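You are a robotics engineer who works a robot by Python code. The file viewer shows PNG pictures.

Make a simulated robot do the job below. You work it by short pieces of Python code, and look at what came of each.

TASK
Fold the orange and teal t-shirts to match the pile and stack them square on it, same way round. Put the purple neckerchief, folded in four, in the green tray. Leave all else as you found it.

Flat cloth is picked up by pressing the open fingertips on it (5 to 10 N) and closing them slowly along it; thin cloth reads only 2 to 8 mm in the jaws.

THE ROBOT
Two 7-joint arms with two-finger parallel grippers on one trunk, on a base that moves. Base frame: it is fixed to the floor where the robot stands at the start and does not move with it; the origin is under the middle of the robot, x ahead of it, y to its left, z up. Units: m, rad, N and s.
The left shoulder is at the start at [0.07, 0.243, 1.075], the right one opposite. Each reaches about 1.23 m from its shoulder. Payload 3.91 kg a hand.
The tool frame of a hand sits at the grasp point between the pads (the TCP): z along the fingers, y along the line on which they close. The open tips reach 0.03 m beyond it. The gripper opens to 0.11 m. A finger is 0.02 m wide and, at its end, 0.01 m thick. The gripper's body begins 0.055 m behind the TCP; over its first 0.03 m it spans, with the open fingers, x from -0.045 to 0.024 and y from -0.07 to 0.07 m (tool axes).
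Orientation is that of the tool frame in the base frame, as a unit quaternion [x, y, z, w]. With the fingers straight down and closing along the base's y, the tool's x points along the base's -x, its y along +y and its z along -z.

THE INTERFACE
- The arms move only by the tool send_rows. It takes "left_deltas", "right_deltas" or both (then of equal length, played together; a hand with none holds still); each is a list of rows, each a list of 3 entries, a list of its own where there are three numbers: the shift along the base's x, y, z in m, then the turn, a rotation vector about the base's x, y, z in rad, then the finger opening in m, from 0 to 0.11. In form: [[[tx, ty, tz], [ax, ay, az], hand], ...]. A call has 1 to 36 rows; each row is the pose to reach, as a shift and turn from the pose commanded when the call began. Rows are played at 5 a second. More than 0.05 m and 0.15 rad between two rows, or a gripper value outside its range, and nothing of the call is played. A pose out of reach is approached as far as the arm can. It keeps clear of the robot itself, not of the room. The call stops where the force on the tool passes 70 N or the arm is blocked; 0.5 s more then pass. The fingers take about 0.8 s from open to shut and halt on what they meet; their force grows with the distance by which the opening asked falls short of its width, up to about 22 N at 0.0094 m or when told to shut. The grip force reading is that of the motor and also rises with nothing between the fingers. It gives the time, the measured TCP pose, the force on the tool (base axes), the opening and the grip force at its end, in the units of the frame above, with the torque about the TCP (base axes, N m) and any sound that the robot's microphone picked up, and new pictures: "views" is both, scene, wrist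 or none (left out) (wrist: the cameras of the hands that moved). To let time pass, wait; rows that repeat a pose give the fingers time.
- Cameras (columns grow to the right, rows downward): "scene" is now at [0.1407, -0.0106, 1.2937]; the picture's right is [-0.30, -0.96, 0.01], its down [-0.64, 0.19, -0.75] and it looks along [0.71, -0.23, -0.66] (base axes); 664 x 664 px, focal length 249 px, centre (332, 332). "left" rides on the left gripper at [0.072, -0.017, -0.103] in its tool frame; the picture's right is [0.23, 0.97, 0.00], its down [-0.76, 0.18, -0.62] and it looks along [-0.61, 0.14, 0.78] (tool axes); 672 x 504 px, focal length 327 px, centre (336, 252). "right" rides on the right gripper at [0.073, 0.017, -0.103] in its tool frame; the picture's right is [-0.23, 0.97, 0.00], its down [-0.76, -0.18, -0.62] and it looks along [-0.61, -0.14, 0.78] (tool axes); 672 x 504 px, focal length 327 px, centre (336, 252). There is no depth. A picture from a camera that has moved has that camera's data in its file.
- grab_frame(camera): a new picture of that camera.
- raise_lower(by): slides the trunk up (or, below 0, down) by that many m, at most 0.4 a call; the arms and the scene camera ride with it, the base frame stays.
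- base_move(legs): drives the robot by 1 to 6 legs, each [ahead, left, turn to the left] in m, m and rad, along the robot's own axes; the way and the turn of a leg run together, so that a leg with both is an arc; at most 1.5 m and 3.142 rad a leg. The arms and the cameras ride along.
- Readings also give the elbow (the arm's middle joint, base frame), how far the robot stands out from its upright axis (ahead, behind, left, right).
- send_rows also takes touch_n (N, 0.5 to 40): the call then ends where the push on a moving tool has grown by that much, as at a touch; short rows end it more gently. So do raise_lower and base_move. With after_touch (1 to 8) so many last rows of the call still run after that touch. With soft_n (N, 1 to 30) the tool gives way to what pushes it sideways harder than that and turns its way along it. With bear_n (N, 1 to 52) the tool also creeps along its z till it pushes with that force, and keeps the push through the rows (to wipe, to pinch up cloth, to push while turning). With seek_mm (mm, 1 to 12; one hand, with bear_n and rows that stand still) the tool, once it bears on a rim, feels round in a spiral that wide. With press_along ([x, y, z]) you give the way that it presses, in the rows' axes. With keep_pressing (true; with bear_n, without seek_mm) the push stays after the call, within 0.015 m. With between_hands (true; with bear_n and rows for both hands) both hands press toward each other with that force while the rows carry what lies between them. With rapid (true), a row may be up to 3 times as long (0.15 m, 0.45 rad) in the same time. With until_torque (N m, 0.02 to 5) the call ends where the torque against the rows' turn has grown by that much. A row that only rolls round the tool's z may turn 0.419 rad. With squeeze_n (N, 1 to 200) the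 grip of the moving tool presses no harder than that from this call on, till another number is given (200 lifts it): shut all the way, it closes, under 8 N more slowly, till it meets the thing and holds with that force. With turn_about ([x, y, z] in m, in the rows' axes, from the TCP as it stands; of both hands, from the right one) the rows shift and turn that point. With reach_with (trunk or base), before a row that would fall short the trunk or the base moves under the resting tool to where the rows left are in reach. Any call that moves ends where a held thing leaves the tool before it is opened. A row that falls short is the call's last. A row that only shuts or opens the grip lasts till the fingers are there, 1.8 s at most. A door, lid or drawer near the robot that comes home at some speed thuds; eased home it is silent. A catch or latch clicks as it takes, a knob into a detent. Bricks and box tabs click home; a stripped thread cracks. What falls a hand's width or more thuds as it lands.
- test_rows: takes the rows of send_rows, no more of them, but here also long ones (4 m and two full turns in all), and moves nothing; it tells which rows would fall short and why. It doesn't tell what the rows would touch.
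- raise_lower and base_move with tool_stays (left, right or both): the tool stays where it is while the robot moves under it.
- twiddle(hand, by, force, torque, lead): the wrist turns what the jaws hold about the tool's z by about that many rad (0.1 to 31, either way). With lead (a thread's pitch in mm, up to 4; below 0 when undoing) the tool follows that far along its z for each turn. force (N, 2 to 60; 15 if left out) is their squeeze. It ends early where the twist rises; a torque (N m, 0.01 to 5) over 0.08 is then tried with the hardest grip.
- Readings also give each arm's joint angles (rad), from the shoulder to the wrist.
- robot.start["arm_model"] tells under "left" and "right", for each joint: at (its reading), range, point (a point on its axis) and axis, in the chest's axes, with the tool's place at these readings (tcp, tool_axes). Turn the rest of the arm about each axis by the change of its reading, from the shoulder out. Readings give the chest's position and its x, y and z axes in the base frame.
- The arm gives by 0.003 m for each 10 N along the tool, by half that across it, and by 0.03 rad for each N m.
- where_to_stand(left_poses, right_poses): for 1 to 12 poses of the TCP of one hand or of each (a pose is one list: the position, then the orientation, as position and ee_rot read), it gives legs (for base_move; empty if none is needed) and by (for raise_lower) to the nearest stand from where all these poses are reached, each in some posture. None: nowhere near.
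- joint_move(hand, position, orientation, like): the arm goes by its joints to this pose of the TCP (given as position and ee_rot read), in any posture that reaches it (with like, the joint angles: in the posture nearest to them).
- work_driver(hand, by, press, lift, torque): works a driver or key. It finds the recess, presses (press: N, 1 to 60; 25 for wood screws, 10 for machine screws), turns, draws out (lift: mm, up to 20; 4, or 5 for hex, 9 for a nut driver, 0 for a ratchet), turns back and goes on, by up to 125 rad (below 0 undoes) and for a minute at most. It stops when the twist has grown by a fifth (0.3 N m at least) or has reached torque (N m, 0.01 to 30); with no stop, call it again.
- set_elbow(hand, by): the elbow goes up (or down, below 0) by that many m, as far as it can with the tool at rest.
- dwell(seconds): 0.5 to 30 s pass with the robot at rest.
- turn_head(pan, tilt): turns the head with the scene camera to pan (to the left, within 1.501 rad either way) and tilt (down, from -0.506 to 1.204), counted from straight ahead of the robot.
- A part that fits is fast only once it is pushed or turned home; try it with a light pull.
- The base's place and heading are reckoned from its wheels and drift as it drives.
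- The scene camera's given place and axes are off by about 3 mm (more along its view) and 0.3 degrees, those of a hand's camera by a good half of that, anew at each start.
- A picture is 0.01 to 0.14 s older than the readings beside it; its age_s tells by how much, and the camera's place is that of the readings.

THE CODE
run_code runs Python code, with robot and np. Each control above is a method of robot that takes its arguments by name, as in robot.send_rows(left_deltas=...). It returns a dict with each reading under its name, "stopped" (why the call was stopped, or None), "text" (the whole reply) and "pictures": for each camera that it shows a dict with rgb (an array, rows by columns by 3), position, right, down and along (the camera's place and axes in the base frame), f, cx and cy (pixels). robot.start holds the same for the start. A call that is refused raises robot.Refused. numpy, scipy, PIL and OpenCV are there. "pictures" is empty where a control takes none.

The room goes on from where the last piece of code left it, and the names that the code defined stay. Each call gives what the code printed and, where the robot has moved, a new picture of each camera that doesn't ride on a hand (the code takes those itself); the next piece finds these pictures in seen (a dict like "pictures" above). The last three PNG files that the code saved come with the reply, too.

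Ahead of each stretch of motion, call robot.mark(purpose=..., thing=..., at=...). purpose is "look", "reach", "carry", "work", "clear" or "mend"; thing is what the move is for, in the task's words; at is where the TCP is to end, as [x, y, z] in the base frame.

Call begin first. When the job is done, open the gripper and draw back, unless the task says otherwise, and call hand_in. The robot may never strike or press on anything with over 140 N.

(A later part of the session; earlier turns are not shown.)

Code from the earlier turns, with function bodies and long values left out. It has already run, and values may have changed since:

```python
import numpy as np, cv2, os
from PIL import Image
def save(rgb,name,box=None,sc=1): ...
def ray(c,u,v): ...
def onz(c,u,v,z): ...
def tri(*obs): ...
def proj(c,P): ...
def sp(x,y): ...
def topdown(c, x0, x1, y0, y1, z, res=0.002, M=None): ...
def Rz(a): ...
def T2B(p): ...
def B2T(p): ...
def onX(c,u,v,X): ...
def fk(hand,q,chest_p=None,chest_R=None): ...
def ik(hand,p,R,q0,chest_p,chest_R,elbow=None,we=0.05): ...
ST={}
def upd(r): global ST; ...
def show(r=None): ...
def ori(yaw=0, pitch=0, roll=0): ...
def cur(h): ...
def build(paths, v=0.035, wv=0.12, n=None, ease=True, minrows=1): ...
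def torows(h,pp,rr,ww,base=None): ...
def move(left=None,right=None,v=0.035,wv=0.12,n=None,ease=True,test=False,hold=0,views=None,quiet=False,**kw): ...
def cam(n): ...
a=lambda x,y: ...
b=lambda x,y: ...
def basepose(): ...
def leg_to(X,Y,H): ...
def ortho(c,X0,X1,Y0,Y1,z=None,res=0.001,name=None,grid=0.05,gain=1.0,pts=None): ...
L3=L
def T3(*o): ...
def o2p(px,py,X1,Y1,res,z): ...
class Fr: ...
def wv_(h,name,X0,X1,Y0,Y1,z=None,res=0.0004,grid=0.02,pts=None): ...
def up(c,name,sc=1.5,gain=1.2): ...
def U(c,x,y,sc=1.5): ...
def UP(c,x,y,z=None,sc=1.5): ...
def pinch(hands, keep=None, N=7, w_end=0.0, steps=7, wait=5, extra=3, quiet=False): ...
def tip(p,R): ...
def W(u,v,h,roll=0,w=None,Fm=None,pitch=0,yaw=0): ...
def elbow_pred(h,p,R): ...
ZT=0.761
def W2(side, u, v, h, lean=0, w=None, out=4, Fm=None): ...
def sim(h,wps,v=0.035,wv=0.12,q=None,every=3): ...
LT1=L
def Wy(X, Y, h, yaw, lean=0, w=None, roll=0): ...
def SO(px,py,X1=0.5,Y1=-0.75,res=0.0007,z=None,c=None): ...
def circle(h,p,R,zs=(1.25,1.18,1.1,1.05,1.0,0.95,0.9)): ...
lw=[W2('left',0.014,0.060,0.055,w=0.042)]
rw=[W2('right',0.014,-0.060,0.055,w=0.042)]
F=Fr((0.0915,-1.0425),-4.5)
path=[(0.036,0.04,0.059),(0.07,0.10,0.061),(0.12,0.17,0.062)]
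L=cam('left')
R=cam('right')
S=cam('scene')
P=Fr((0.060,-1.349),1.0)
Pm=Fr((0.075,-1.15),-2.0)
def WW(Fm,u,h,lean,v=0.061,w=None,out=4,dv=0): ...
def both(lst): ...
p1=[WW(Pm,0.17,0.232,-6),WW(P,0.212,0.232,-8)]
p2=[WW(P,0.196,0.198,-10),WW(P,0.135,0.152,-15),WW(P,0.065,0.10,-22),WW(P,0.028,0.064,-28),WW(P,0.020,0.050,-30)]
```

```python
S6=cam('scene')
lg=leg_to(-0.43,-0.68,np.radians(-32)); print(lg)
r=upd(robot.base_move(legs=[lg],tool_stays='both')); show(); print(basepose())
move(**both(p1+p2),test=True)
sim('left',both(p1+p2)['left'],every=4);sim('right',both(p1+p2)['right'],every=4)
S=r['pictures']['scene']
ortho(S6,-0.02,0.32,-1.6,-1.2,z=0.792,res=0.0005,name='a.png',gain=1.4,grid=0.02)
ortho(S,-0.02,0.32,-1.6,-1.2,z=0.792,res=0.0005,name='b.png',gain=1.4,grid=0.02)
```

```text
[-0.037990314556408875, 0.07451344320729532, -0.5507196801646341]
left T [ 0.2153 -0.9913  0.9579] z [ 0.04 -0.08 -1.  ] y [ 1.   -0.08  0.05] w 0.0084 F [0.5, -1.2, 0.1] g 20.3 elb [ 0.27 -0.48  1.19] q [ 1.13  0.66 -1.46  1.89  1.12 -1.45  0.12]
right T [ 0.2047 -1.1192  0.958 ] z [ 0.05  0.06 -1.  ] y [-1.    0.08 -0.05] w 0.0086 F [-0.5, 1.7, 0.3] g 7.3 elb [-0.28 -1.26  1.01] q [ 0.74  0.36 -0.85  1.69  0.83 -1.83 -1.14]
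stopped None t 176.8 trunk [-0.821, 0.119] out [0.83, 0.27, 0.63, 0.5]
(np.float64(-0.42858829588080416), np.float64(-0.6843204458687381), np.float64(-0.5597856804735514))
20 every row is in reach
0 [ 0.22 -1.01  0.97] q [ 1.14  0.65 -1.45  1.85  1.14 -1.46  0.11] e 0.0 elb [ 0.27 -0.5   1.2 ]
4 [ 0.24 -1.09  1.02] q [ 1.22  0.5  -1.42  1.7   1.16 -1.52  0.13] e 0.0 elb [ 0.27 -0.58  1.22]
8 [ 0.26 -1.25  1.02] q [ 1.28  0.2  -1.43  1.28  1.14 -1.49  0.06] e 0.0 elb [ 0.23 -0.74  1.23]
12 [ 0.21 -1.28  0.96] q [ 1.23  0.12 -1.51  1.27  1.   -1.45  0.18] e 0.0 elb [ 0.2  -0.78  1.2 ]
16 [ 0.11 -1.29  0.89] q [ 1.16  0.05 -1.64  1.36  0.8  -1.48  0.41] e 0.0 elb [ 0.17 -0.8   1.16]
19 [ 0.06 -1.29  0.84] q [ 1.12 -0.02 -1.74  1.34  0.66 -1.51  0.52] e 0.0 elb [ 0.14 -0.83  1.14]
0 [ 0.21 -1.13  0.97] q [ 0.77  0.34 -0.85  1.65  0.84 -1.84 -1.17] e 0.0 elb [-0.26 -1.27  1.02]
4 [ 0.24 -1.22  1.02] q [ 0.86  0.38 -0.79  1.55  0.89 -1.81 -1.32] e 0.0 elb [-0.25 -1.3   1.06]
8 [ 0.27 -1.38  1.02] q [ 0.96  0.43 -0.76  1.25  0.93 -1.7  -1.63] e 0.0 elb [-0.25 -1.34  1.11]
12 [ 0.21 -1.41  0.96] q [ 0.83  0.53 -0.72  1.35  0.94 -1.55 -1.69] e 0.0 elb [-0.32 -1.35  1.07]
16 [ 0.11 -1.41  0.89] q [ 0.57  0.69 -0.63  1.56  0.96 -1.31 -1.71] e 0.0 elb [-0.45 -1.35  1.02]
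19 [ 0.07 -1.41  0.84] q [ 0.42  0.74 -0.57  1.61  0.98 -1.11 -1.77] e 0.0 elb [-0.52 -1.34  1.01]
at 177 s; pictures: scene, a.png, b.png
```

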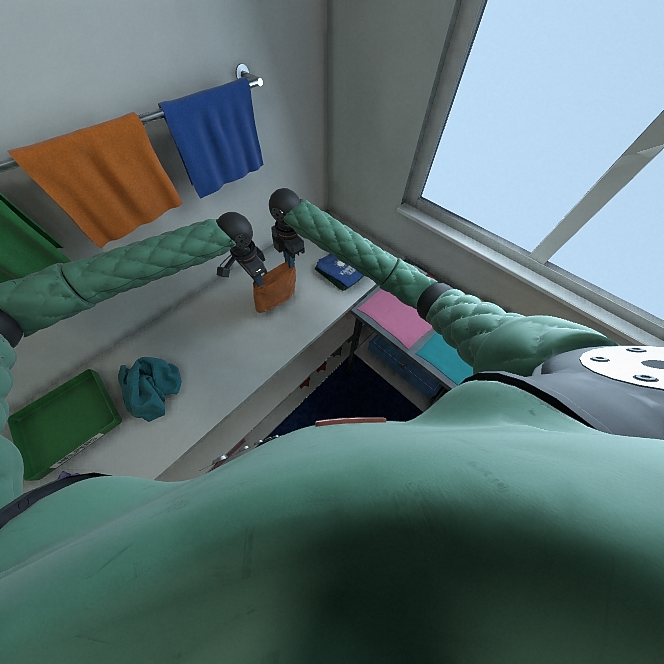

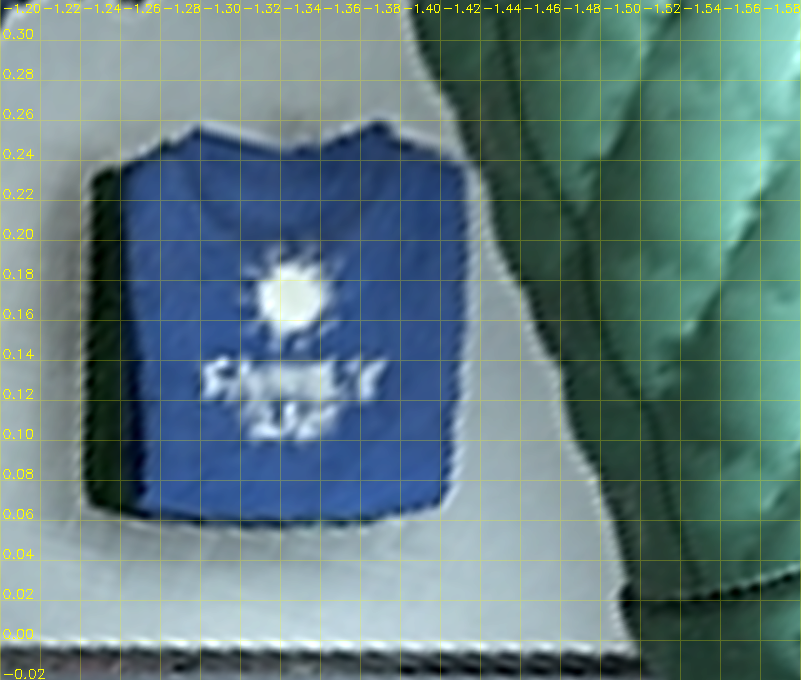

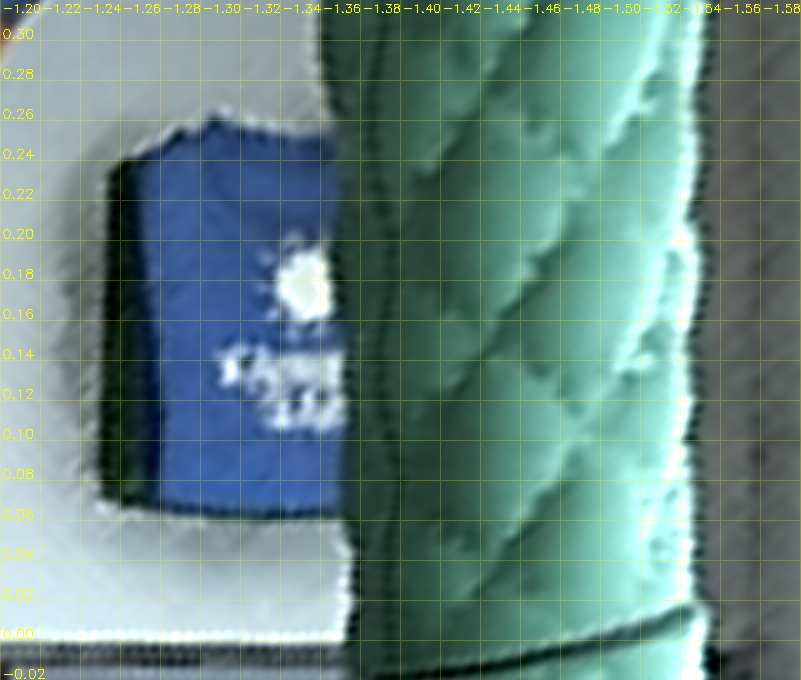

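```python
P=Fr((0.063,-1.354),1.0)
p1=[WW(Pm,0.17,0.232,-6),WW(P,0.212,0.232,-8)]
r=move(**both(p1),v=0.028)
L=cam('left');R=cam('right'); up(L,'l.png',1.2,1.4)
ortho(L,0.0,0.34,-1.52,-1.2,z=0.792,res=0.0005,name='a.png',gain=1.4,grid=0.02)
ortho(R,0.0,0.34,-1.52,-1.2,z=0.792,res=0.0005,name='b.png',gain=1.4,grid=0.02)
```

```text
left T [ 0.2699 -1.2882  1.0227] z [ 0.14 -0.07 -0.99] y [0.99 0.02 0.14] w 0.0081 F [0.3, -0.5, -0.1] g 19.7 elb [ 0.22 -0.77  1.23] q [ 1.29  0.13 -1.43  1.2   1.12 -1.5   0.06]
right T [ 0.2709 -1.4141  1.0225] z [ 0.14  0.07 -0.99] y [-0.99 -0.02 -0.14] w 0.0086 F [-0.4, 1.1, 0.2] g 7.2 elb [-0.25 -1.34  1.13] q [ 1.    0.47 -0.8   1.21  1.   -1.65 -1.68]
stopped None t 181.0 trunk [-0.821, 0.119] out [1.04, 0.27, 0.36, 0.56]
at 181 s; pictures: scene, l.png, a.png, b.png
```

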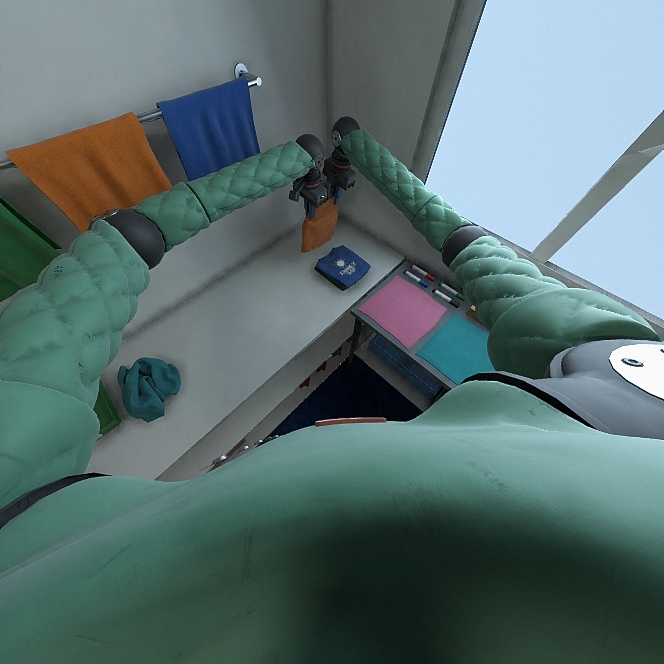

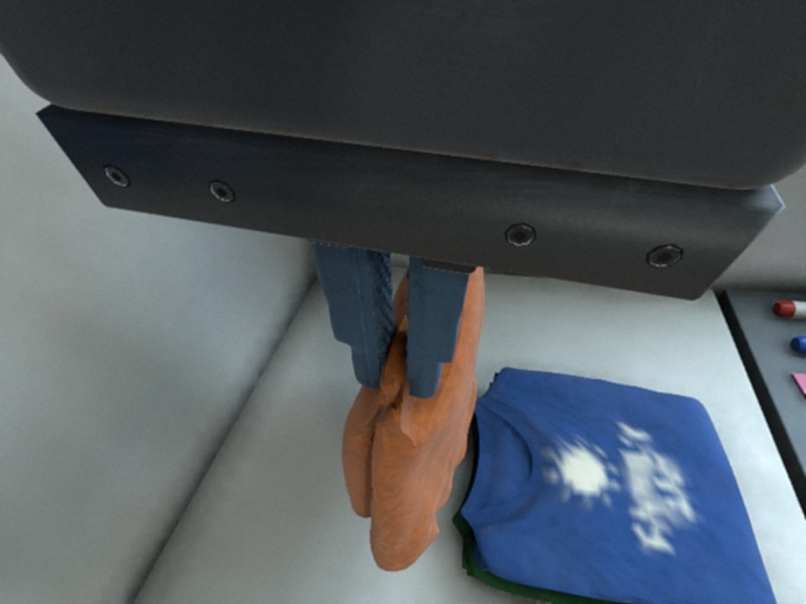

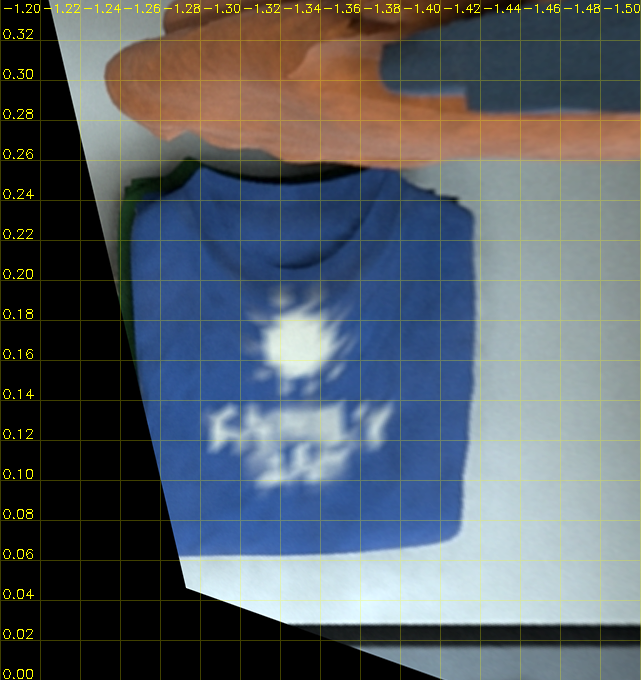

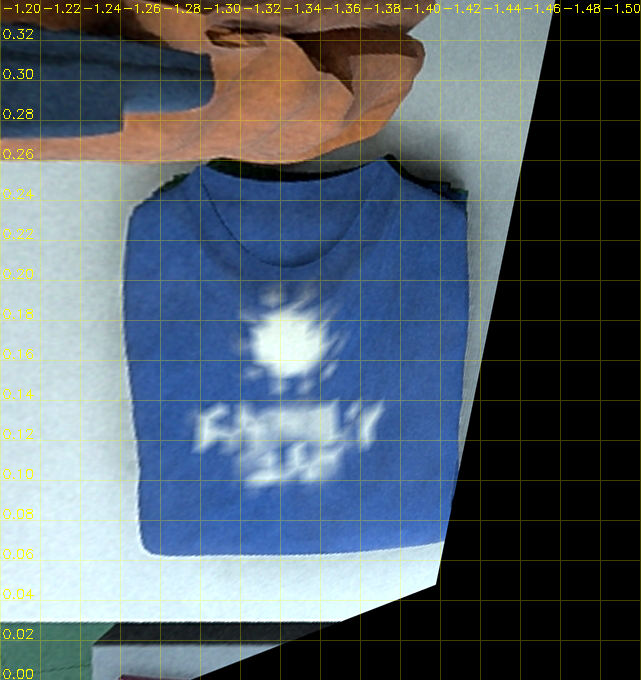

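```python
P=Fr((0.062,-1.349),1.0)
p2=[WW(P,0.196,0.198,-10,dv=-0.007),WW(P,0.135,0.152,-15,dv=-0.005),WW(P,0.068,0.10,-22,dv=-0.002),WW(P,0.032,0.066,-28)]
r=move(**both(p2),v=0.018)
L=cam('left');R=cam('right'); up(L,'l.png',1.2,1.4); up(R,'r.png',1.2,1.4)
S=cam('scene'); save(np.clip(S['rgb']*1.4,0,255),'a.png',(295,215,395,315),8)
```

```text
left T [ 0.0775 -1.2852  0.8527] z [ 0.47 -0.07 -0.88] y [0.88 0.02 0.47] w 0.0079 F [0.6, -0.7, -0.1] g 19.4 elb [ 0.15 -0.81  1.15] q [ 1.14 -0.   -1.72  1.36  0.69 -1.51  0.5 ]
right T [ 0.0811 -1.4129  0.8531] z [ 0.47  0.08 -0.88] y [-0.88 -0.02 -0.47] w 0.0084 F [-0.3, 1.3, 0.2] g 6.8 elb [-0.51 -1.35  1.03] q [ 0.49  0.77 -0.65  1.61  1.01 -1.11 -1.72]
stopped None t 186.4 trunk [-0.821, 0.119] out [0.85, 0.27, 0.31, 0.71]
at 187 s; pictures: scene, l.png, r.png, a.png
```

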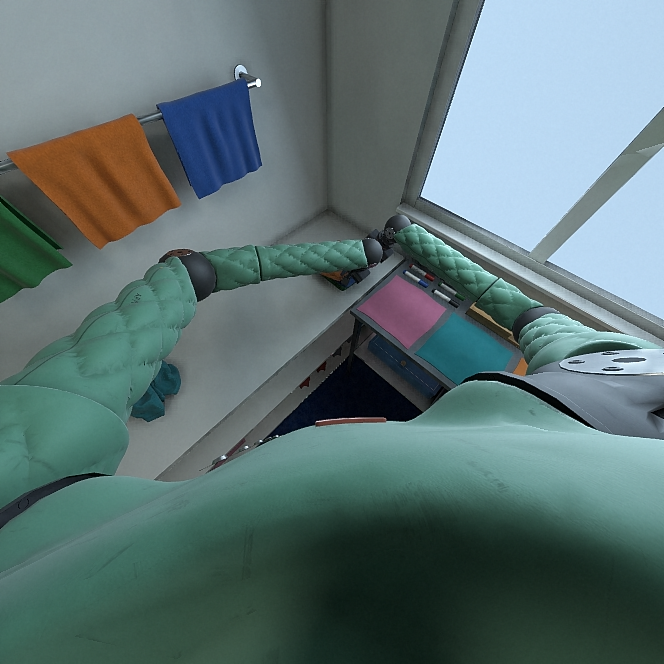

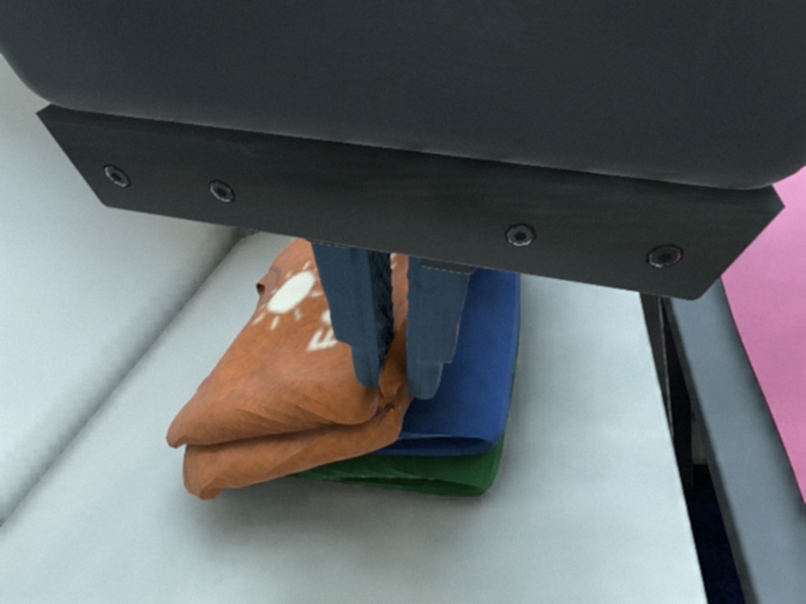

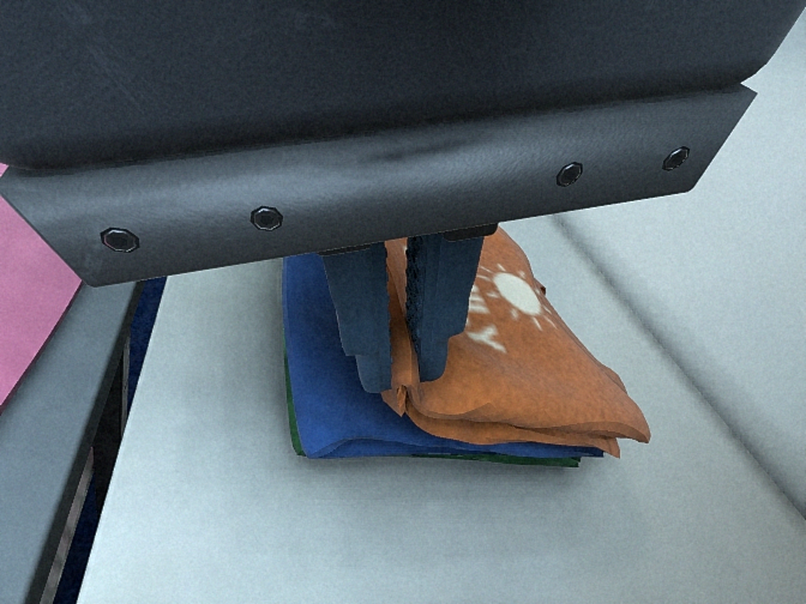

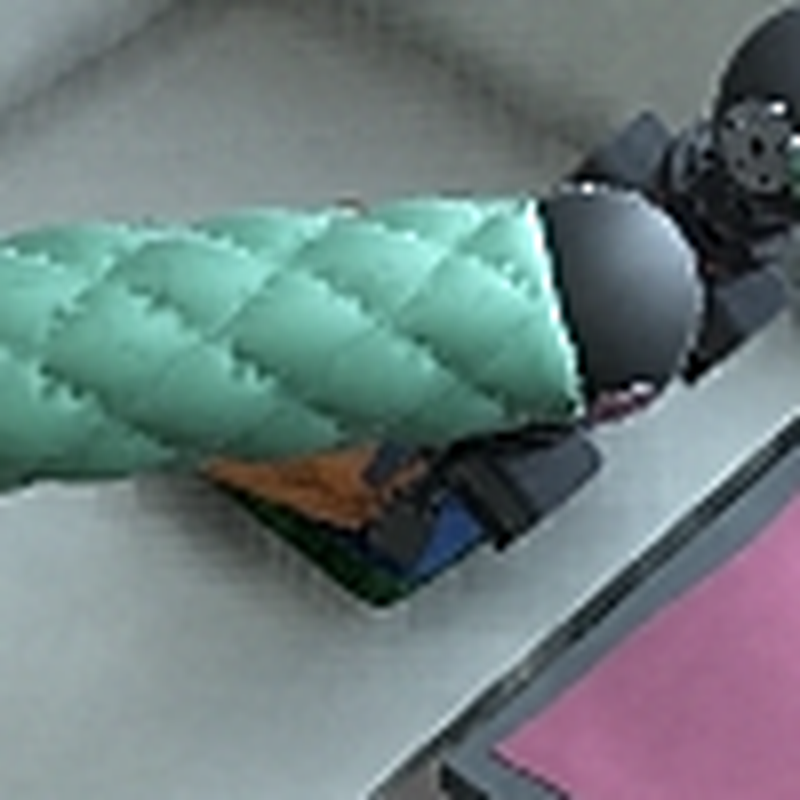

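```python
for n,c,xy,z in[('or top R',R,(649,440),0.808),('or bot R',R,(619,456),0.797),('blue R',R,(603,452),0.785),('blue near R',R,(310,456),0.785),('or top L',L,(168,440),0.812),('or bot L',L,(192,492),0.797),('blue near L',L,(495,443),0.785),('green near L',L,(482,492),0.768)]:
    print(n,UP(c,*xy,z=z,sc=1.2))
print(T3(U(L,291,292,1.2),U(R,517,293,1.2)))
```

```text
or top R [ 0.2649 -1.4296  0.808 ]
or bot R [ 0.2462 -1.4339  0.797 ]
blue R [ 0.2529 -1.4259  0.785 ]
blue near R [ 0.0711 -1.4267  0.785 ]
or top L [ 0.2419 -1.2619  0.812 ]
or bot L [ 0.2194 -1.242   0.797 ]
blue near L [ 0.0685 -1.2777  0.785 ]
green near L [ 0.0782 -1.2645  0.768 ]
(array([ 0.187 , -1.3488,  0.8287]), 0.0007)
at 187 s; pictures: none, as the robot has not moved
```

```python
r=move(left=[W2('left',0.022,0.060,0.049,-32,Fm=P)],right=[W2('right',0.014,-0.062,0.049,-32,Fm=P)],n=3,quiet=True)
robot.mark(purpose="clear",thing="orange t-shirt",at=list(T2B([0.12,-1.40,0.93])))
r=move(left=[W2('left',0.020,0.060,0.050,-32,0.04,Fm=P)],right=[W2('right',0.012,-0.062,0.050,-32,0.04,Fm=P)],n=3,quiet=True)
r=move(**both([WW(P,0.0,0.075,-28,w=0.045),WW(P,0.05,0.15,-5,w=0.045,v=0.068)]),v=0.025)
L=cam('left');R=cam('right'); up(L,'l.png',1.2,1.4); up(R,'r.png',1.2,1.4)
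a1=ortho(L,0.02,0.32,-1.48,-1.2,z=0.81,res=0.0005,name='a.png',gain=1.4,grid=0.02)
a2=ortho(R,0.02,0.32,-1.48,-1.2,z=0.81,res=0.0005,name='b.png',gain=1.4,grid=0.02)
save(np.hstack([np.array(Image.open('a.png')),np.array(Image.open('b.png'))]),'c.png'); os.remove('a.png'); os.remove('b.png')
```

```text
left T [ 0.1071 -1.2778  0.9396] z [ 0.09 -0.07 -0.99] y [1.   0.02 0.09] w 0.0451 F [-0.2, 0.1, 0.3] g 0.1 elb [ 0.19 -0.77  1.16] q [ 1.16  0.1  -1.48  1.4   1.05 -1.49  0.3 ]
right T [ 0.1109 -1.418   0.9409] z [ 0.09  0.07 -0.99] y [-1.   -0.02 -0.09] w 0.0444 F [0.1, 0.2, 0.0] g 0.1 elb [-0.41 -1.38  1.09] q [ 0.77  0.71 -0.78  1.52  1.04 -1.62 -1.62]
stopped None t 190.7 trunk [-0.821, 0.119] out [0.9, 0.27, 0.34, 0.68]
at 191 s; pictures: scene, l.png, r.png, c.png
```

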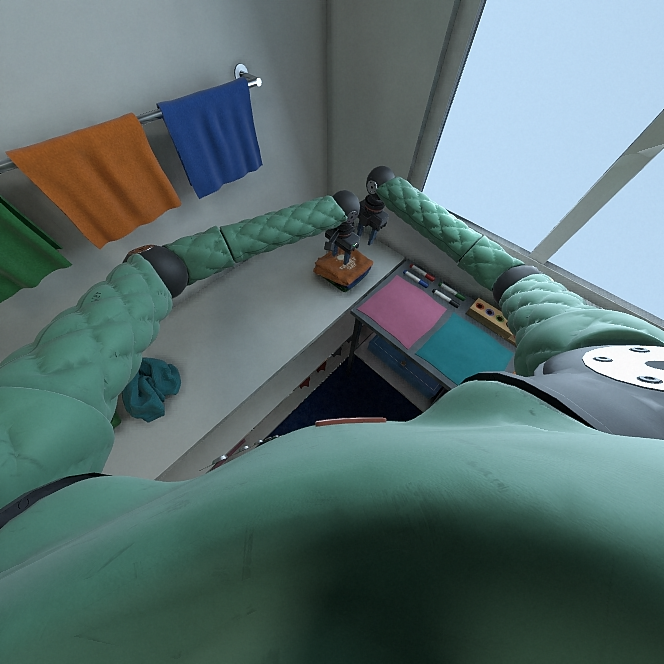

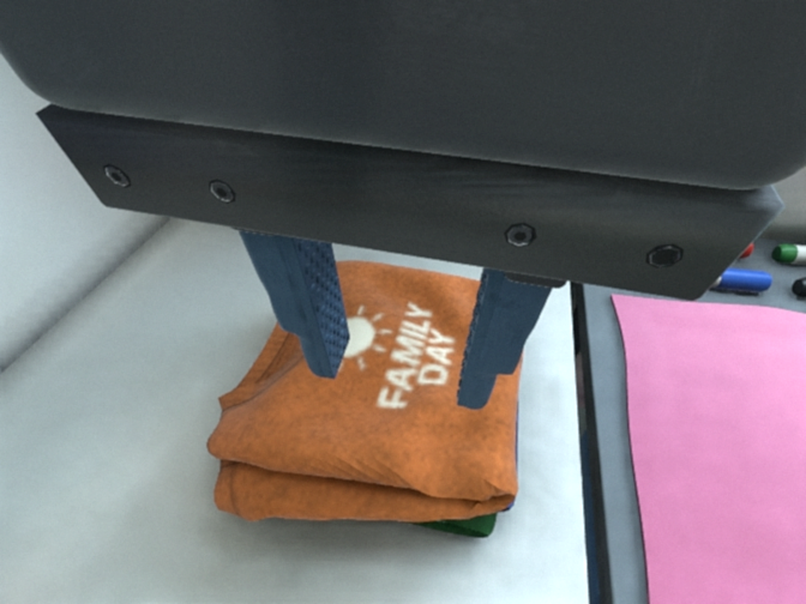

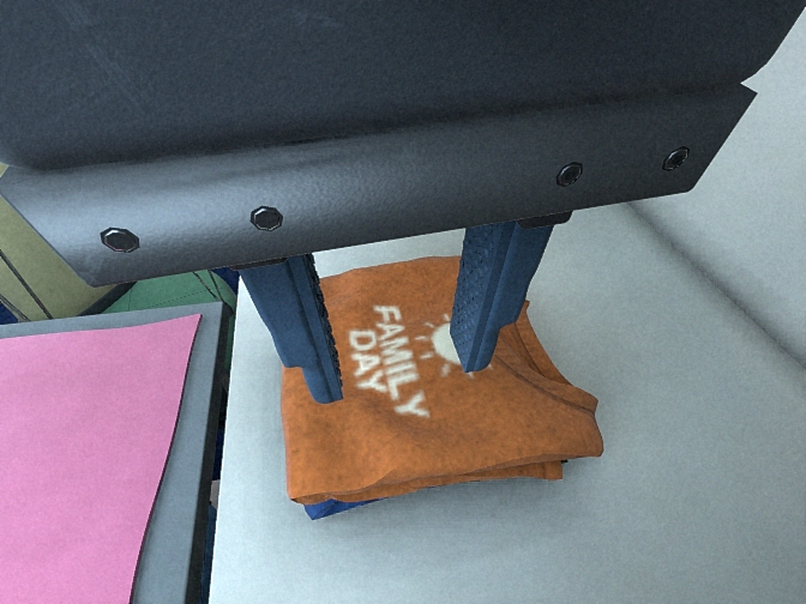

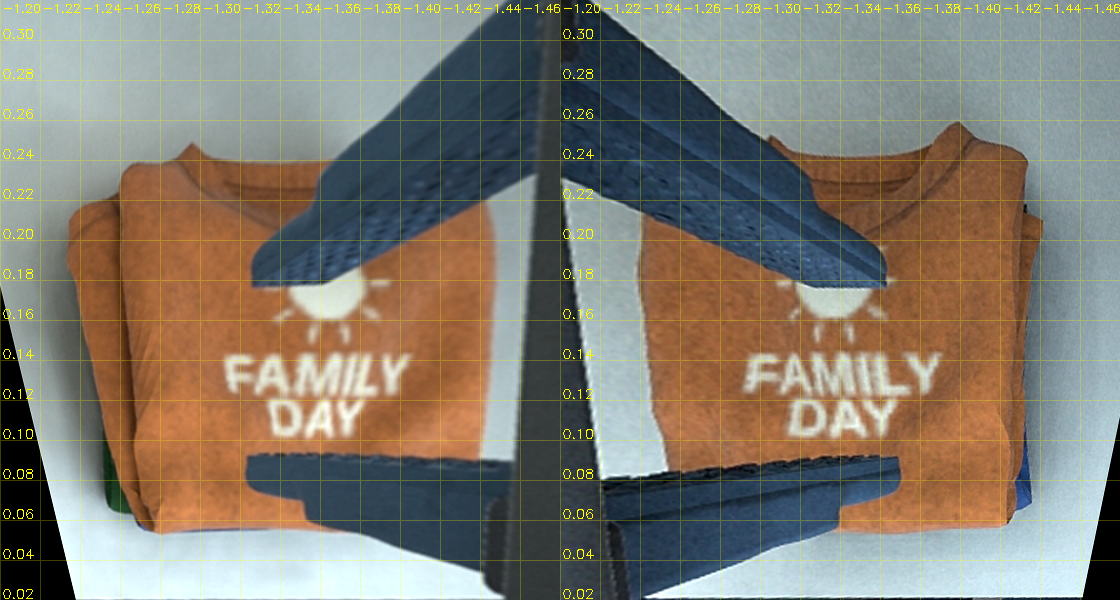

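```python
robot.mark(purpose="work",thing="orange t-shirt",at=list(T2B([0.185,-1.247,0.818])))
lw=[Wy(0.17,-1.225,0.085,-87,0,0.035,-4),Wy(0.185,-1.215,0.04,-87,0,0.035,-4),Wy(0.185,-1.218,0.026,-87,0,0.035,-4)]
r=move(left=lw,v=0.028,quiet=True)
L=cam('left'); up(L,'l0.png',1.2,1.4)
r=move(left=[Wy(0.185,-1.250,0.028,-87,0,0.035,-4)],v=0.01,quiet=True)
L=cam('left'); up(L,'l1.png',1.2,1.4)
robot.mark(purpose="clear",thing="orange t-shirt",at=list(T2B([0.16,-1.2,0.92])))
r=move(left=[Wy(0.185,-1.22,0.035,-87,0,0.035,-4),Wy(0.15,-1.21,0.13,-87,0,0.05,-4)],v=0.028)
L=cam('left'); 
ortho(L,0.02,0.32,-1.48,-1.18,z=0.797,res=0.0005,name='a.png',gain=1.4,grid=0.02)
```

```text
left T [ 0.1512 -1.2082  0.9212] z [-0.   -0.06 -1.  ] y [ 1.    0.05 -0.01] w 0.0506 F [0.1, 0.4, 0.1] g 0.1 elb [ 0.22 -0.69  1.15] q [ 1.12  0.24 -1.45  1.48  1.11 -1.47  0.27]
right T [ 0.111  -1.418   0.9409] z [ 0.09  0.07 -0.99] y [-1.   -0.02 -0.09] w 0.0444 F [-0.1, 0.4, 0.0] g 0.0 elb [-0.41 -1.38  1.08] q [ 0.76  0.71 -0.78  1.52  1.04 -1.62 -1.62]
stopped None t 196.6 trunk [-0.821, 0.119] out [0.9, 0.27, 0.42, 0.68]
at 197 s; pictures: scene, l0.png, l1.png, a.png
```

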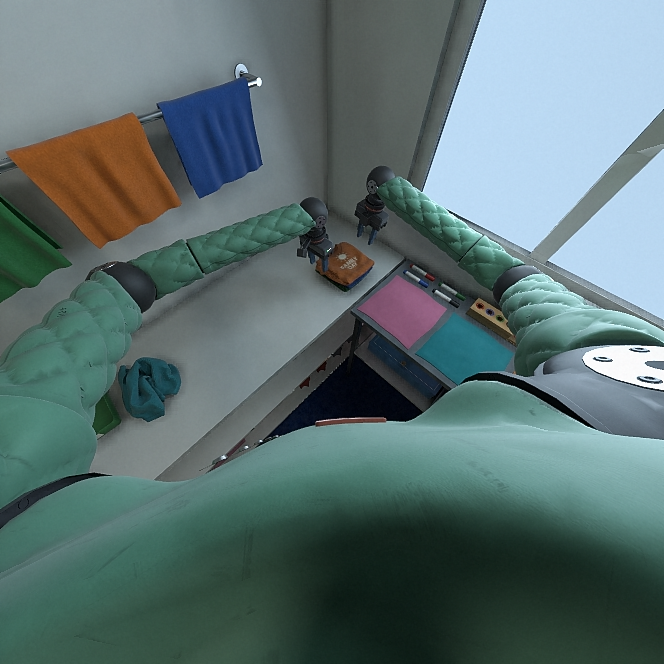

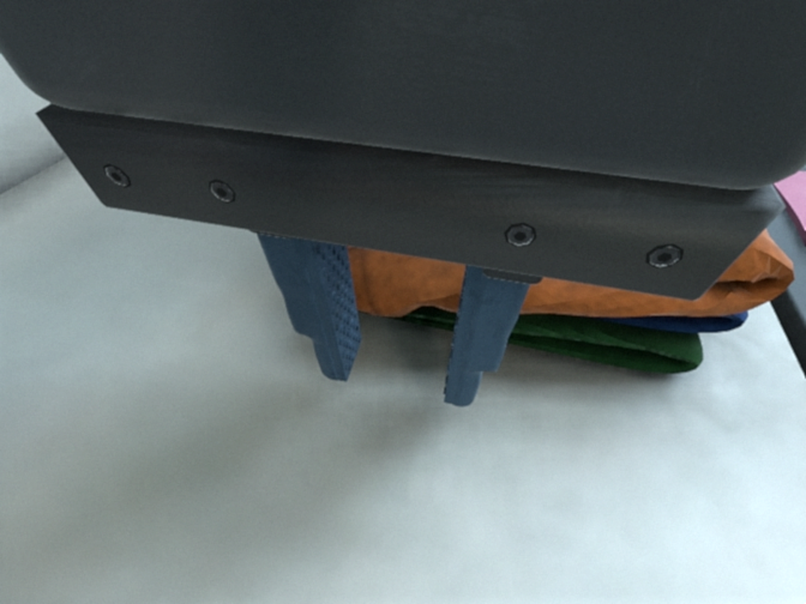

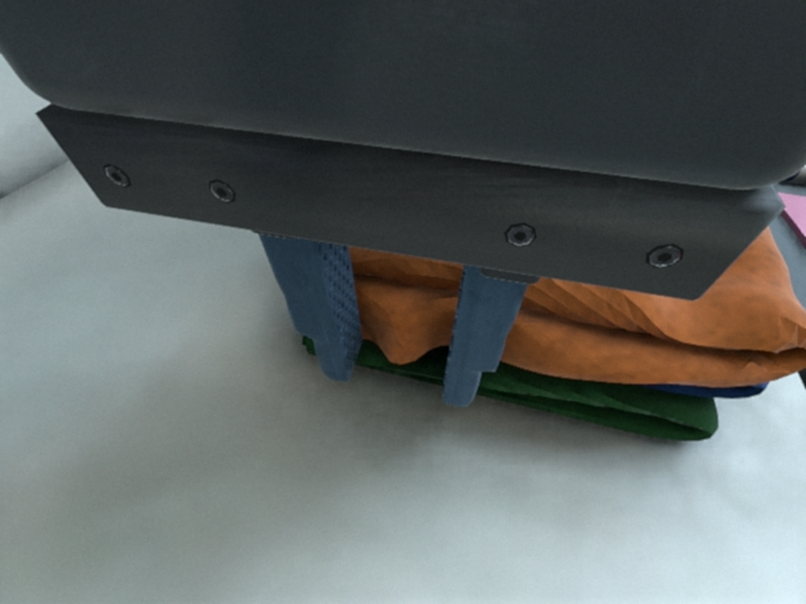

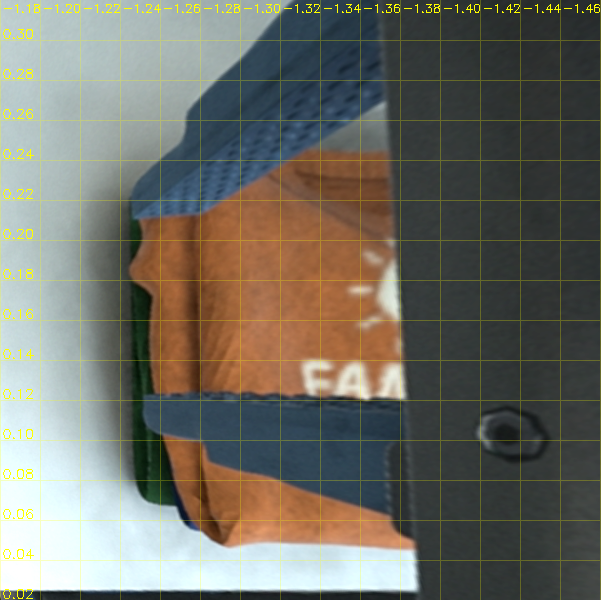

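```python
def prebase(p,X,Y,H):
    x,y,h=basepose(); rel=Rz(-H)@(np.array(p)-[X,Y,0]); return Rz(h)@rel+[x,y,0]
hd=np.degrees(basepose()[2])
pl=prebase([0.20,-0.50,0.96],-0.42,-0.70,0); pr=prebase([0.22,-0.76,0.96],-0.42,-0.70,0); print(pl,pr)
robot.mark(purpose="reach",thing="teal t-shirt",at=list(T2B([0.20,-0.50,0.96])))
lw=[([0.17,-1.03,0.95],ori(-60),0.05),(pl,ori(hd),0.05)]; rw=[([0.08,-1.30,0.96],ori(80),0.05),(pr,ori(hd+70),0.05)]
move(left=lw,right=rw,test=True)
r=move(left=lw,right=rw,v=0.04,wv=0.13)
r=upd(robot.base_move(legs=[leg_to(-0.42,-0.70,0)])); show(); print(basepose())
r=upd(robot.turn_head(pan=0.0,tilt=1.0))
L=cam('left');R=cam('right'); up(L,'l.png',1.5,1.5); up(R,'r.png',1.5,1.5)
```

```text
[ 0.203  -0.8441  0.96  ] [ 0.0819 -1.075   0.96  ]
14 every row is in reach
left T [ 0.2019 -0.8435  0.9601] z [ 0.01 -0.01 -1.  ] y [ 0.53  0.85 -0.  ] w 0.0506 F [0.0, 0.3, 0.2] g 0.0 elb [ 0.23 -0.34  1.17] q [ 0.95  0.9  -1.29  2.1   1.12 -1.56  1.14]
right T [ 0.0818 -1.0746  0.9599] z [-0.01 -0.   -1.  ] y [-0.61  0.79  0.  ] w 0.0506 F [0.2, 0.0, 0.6] g 0.1 elb [-0.33 -1.35  1.07] q [ 0.84  0.58 -1.15  1.98  1.   -1.77 -0.  ]
stopped None t 200.1 trunk [-0.821, 0.119] out [0.7, 0.27, 0.73, 0.6]
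left T [ 0.1977 -0.4969  0.9599] z [ 0.01 -0.   -1.  ] y [-0.  1. -0.] w 0.0506 F [-0.2, 0.2, 0.3] g 0.1 elb [-0.05 -0.06  1.17] q [ 0.95  0.9  -1.29  2.1   1.12 -1.56  1.14]
right T [ 0.2196 -0.7569  0.9599] z [-0. -0. -1.] y [-0.94  0.34  0.  ] w 0.0506 F [-0.3, 0.0, 0.3] g 0.0 elb [ 0.01 -1.21  1.07] q [ 0.84  0.58 -1.15  1.98  1.01 -1.77 -0.  ]
stopped None t 202.2 trunk [-0.82, 0.12] out [0.7, 0.27, 0.73, 0.6]
(np.float64(-0.42091489379243235), np.float64(-0.6983039683287683), np.float64(0.005214319526448685))
at 203 s; pictures: scene, l.png, r.png
```

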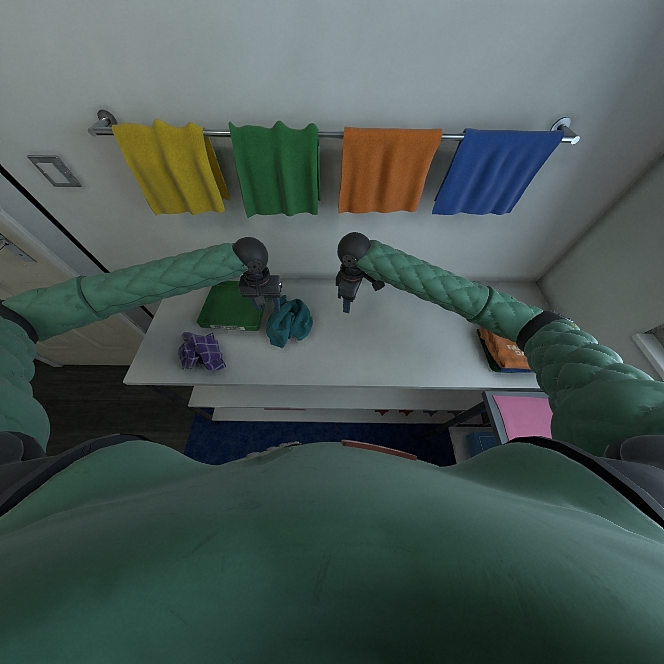

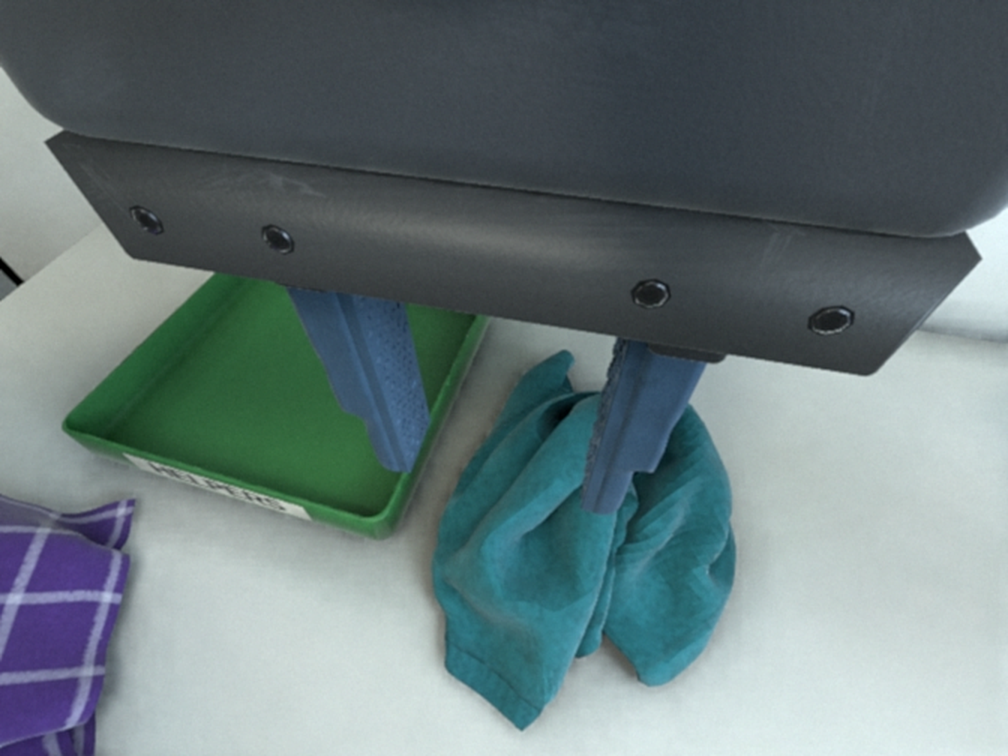

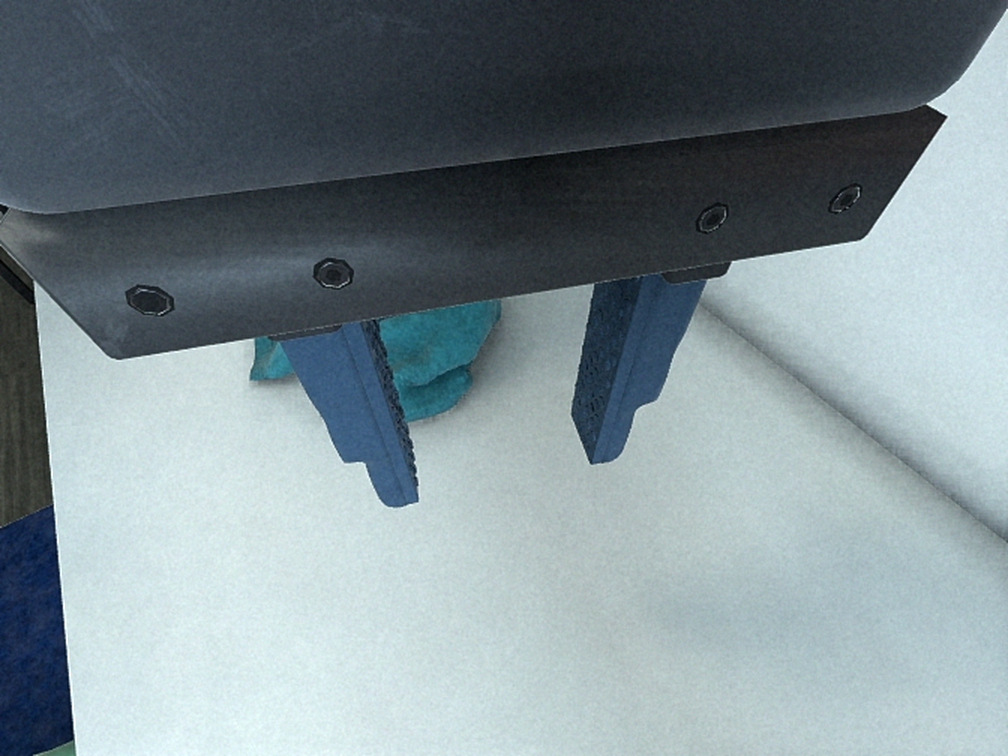

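```python
LT2=L
def enh(c,box,name,sc=4,flip=True):
    a=np.asarray(c['rgb']).astype(np.float32)
    if flip: a=a[::-1,::-1]
    a=a[box[1]:box[3],box[0]:box[2]]
    lab=cv2.cvtColor(np.clip(a*1.3,0,255).astype(np.uint8),cv2.COLOR_RGB2LAB)
    lab=cv2.resize(lab,None,fx=sc,fy=sc,interpolation=cv2.INTER_CUBIC)
    lab[...,0]=cv2.createCLAHE(3.0,(3,3)).apply(lab[...,0])
    save(cv2.cvtColor(lab,cv2.COLOR_LAB2RGB),name)
enh(LT2,(270,220,510,500),'a.png',3.5)
enh(LT1,(190,195,400,420),'b.png',4)
enh(L3,(270,200,460,380),'c.png',5)
```

```text
at 203 s; pictures: a.png, b.png, c.png
```

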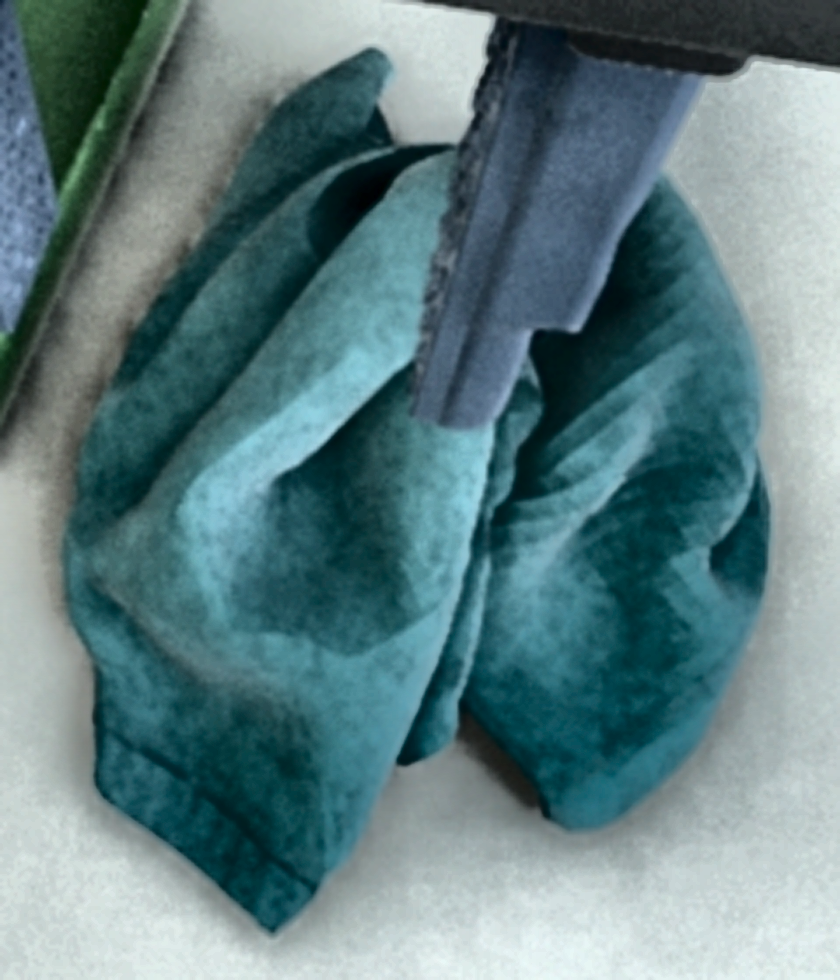

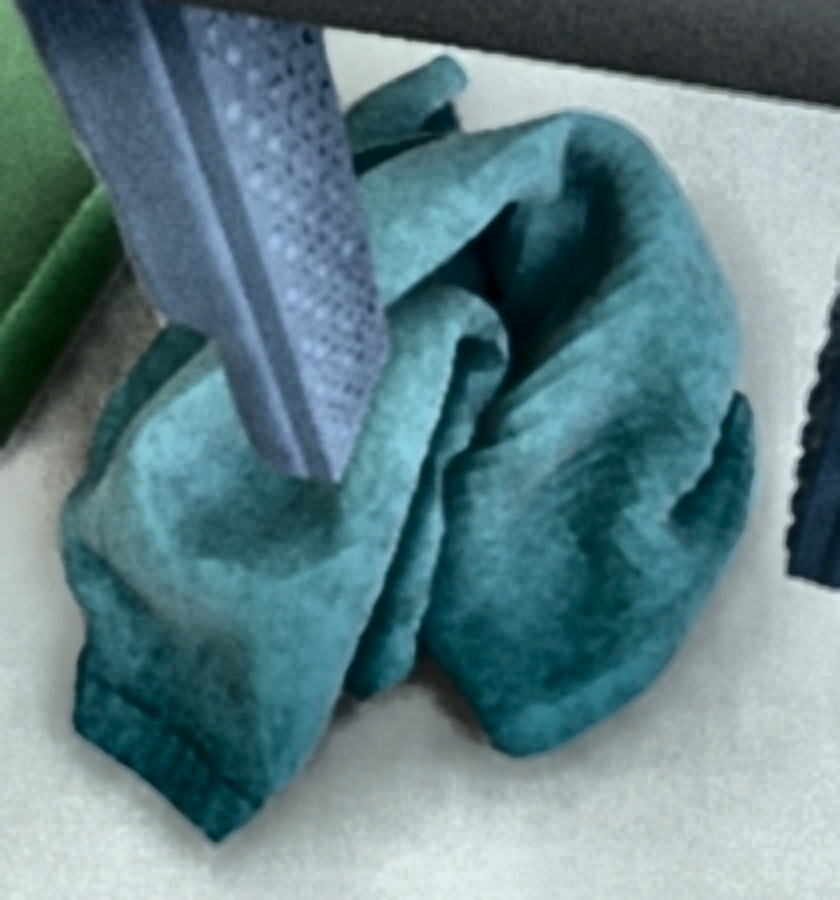

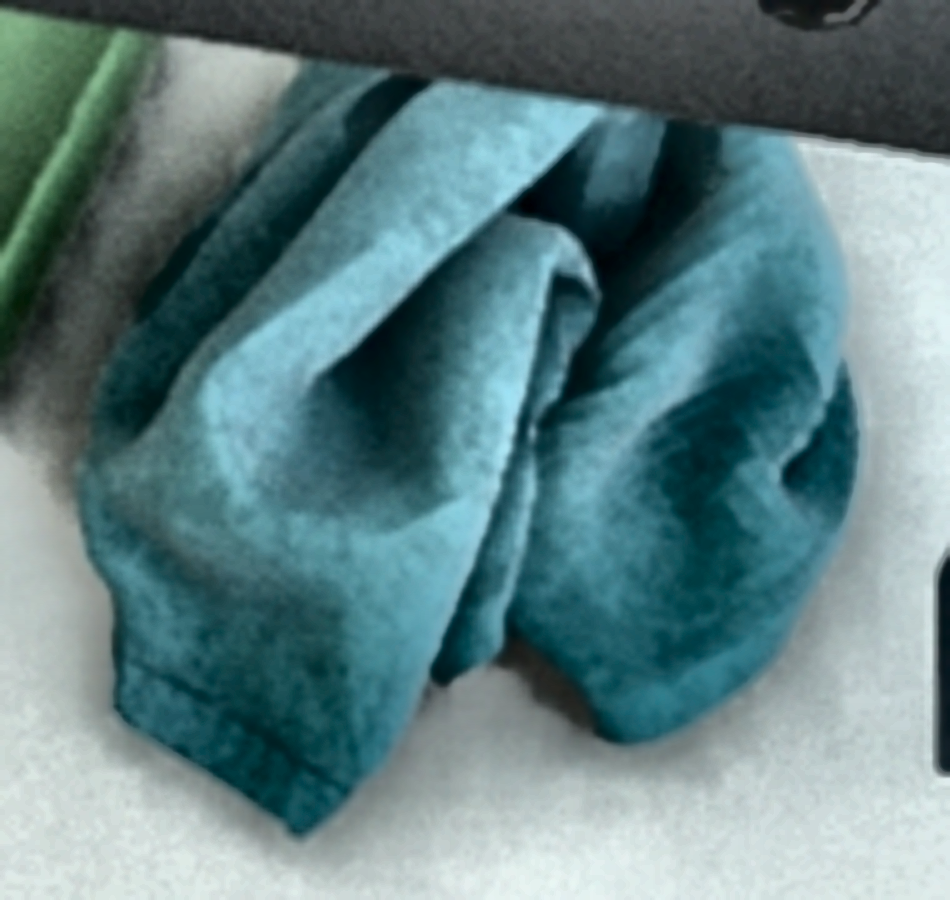

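```python
def E(c,box,sc,x,y): return (c,671-(box[0]+(x+.5)/sc-.5)+.5,503-(box[1]+(y+.5)/sc-.5)+.5)
bA=(270,220);bB=(190,195);bC=(270,200)
print('corner',T3(E(LT1,bB,4,215,842),E(L3,bC,5,301,838)),T3(E(LT2,bA,3.5,275,935),E(LT1,bB,4,215,842)))
print('hem fold',T3(E(LT1,bB,4,75,722),E(L3,bC,5,117,710)),T3(E(LT2,bA,3.5,98,790),E(LT1,bB,4,75,722)))
print('loop top',T3(E(LT1,bB,4,463,345),E(L3,bC,5,557,275)))
for z in (0.763,0.775,0.79): print(z,B2T(onz(*E(LT2,bA,3.5,275,935),z)),B2T(onz(*E(LT2,bA,3.5,98,790),z)))
print(B2T(LT2['position']))
S=cam('scene')
ortho(S,-0.02,0.5,-0.8,0.05,res=0.0008,name='a.png',gain=1.6)
ortho(LT2,0.12,0.42,-0.68,-0.40,z=0.77,res=0.0004,name='b.png',gain=1.6,grid=0.02)
```

```text
corner (array([ 0.1443, -0.5165,  0.7617]), 0.0002) (array([ 0.1432, -0.5201,  0.7729]), 0.0007)
hem fold (array([ 0.1626, -0.4718,  0.7601]), 0.0002) (array([ 0.1605, -0.4766,  0.7702]), 0.0004)
loop top (array([ 0.2527, -0.5482,  0.8194]), 0.0005)
0.763 [ 0.1444 -0.5205  0.763 ] [ 0.1617 -0.4758  0.763 ]
0.775 [ 0.1437 -0.5202  0.775 ] [ 0.1603 -0.4773  0.775 ]
0.79 [ 0.1427 -0.5199  0.79  ] [ 0.1585 -0.4792  0.79  ]
[ 0.1253 -0.514   1.0632]
at 203 s; pictures: a.png, b.png
```

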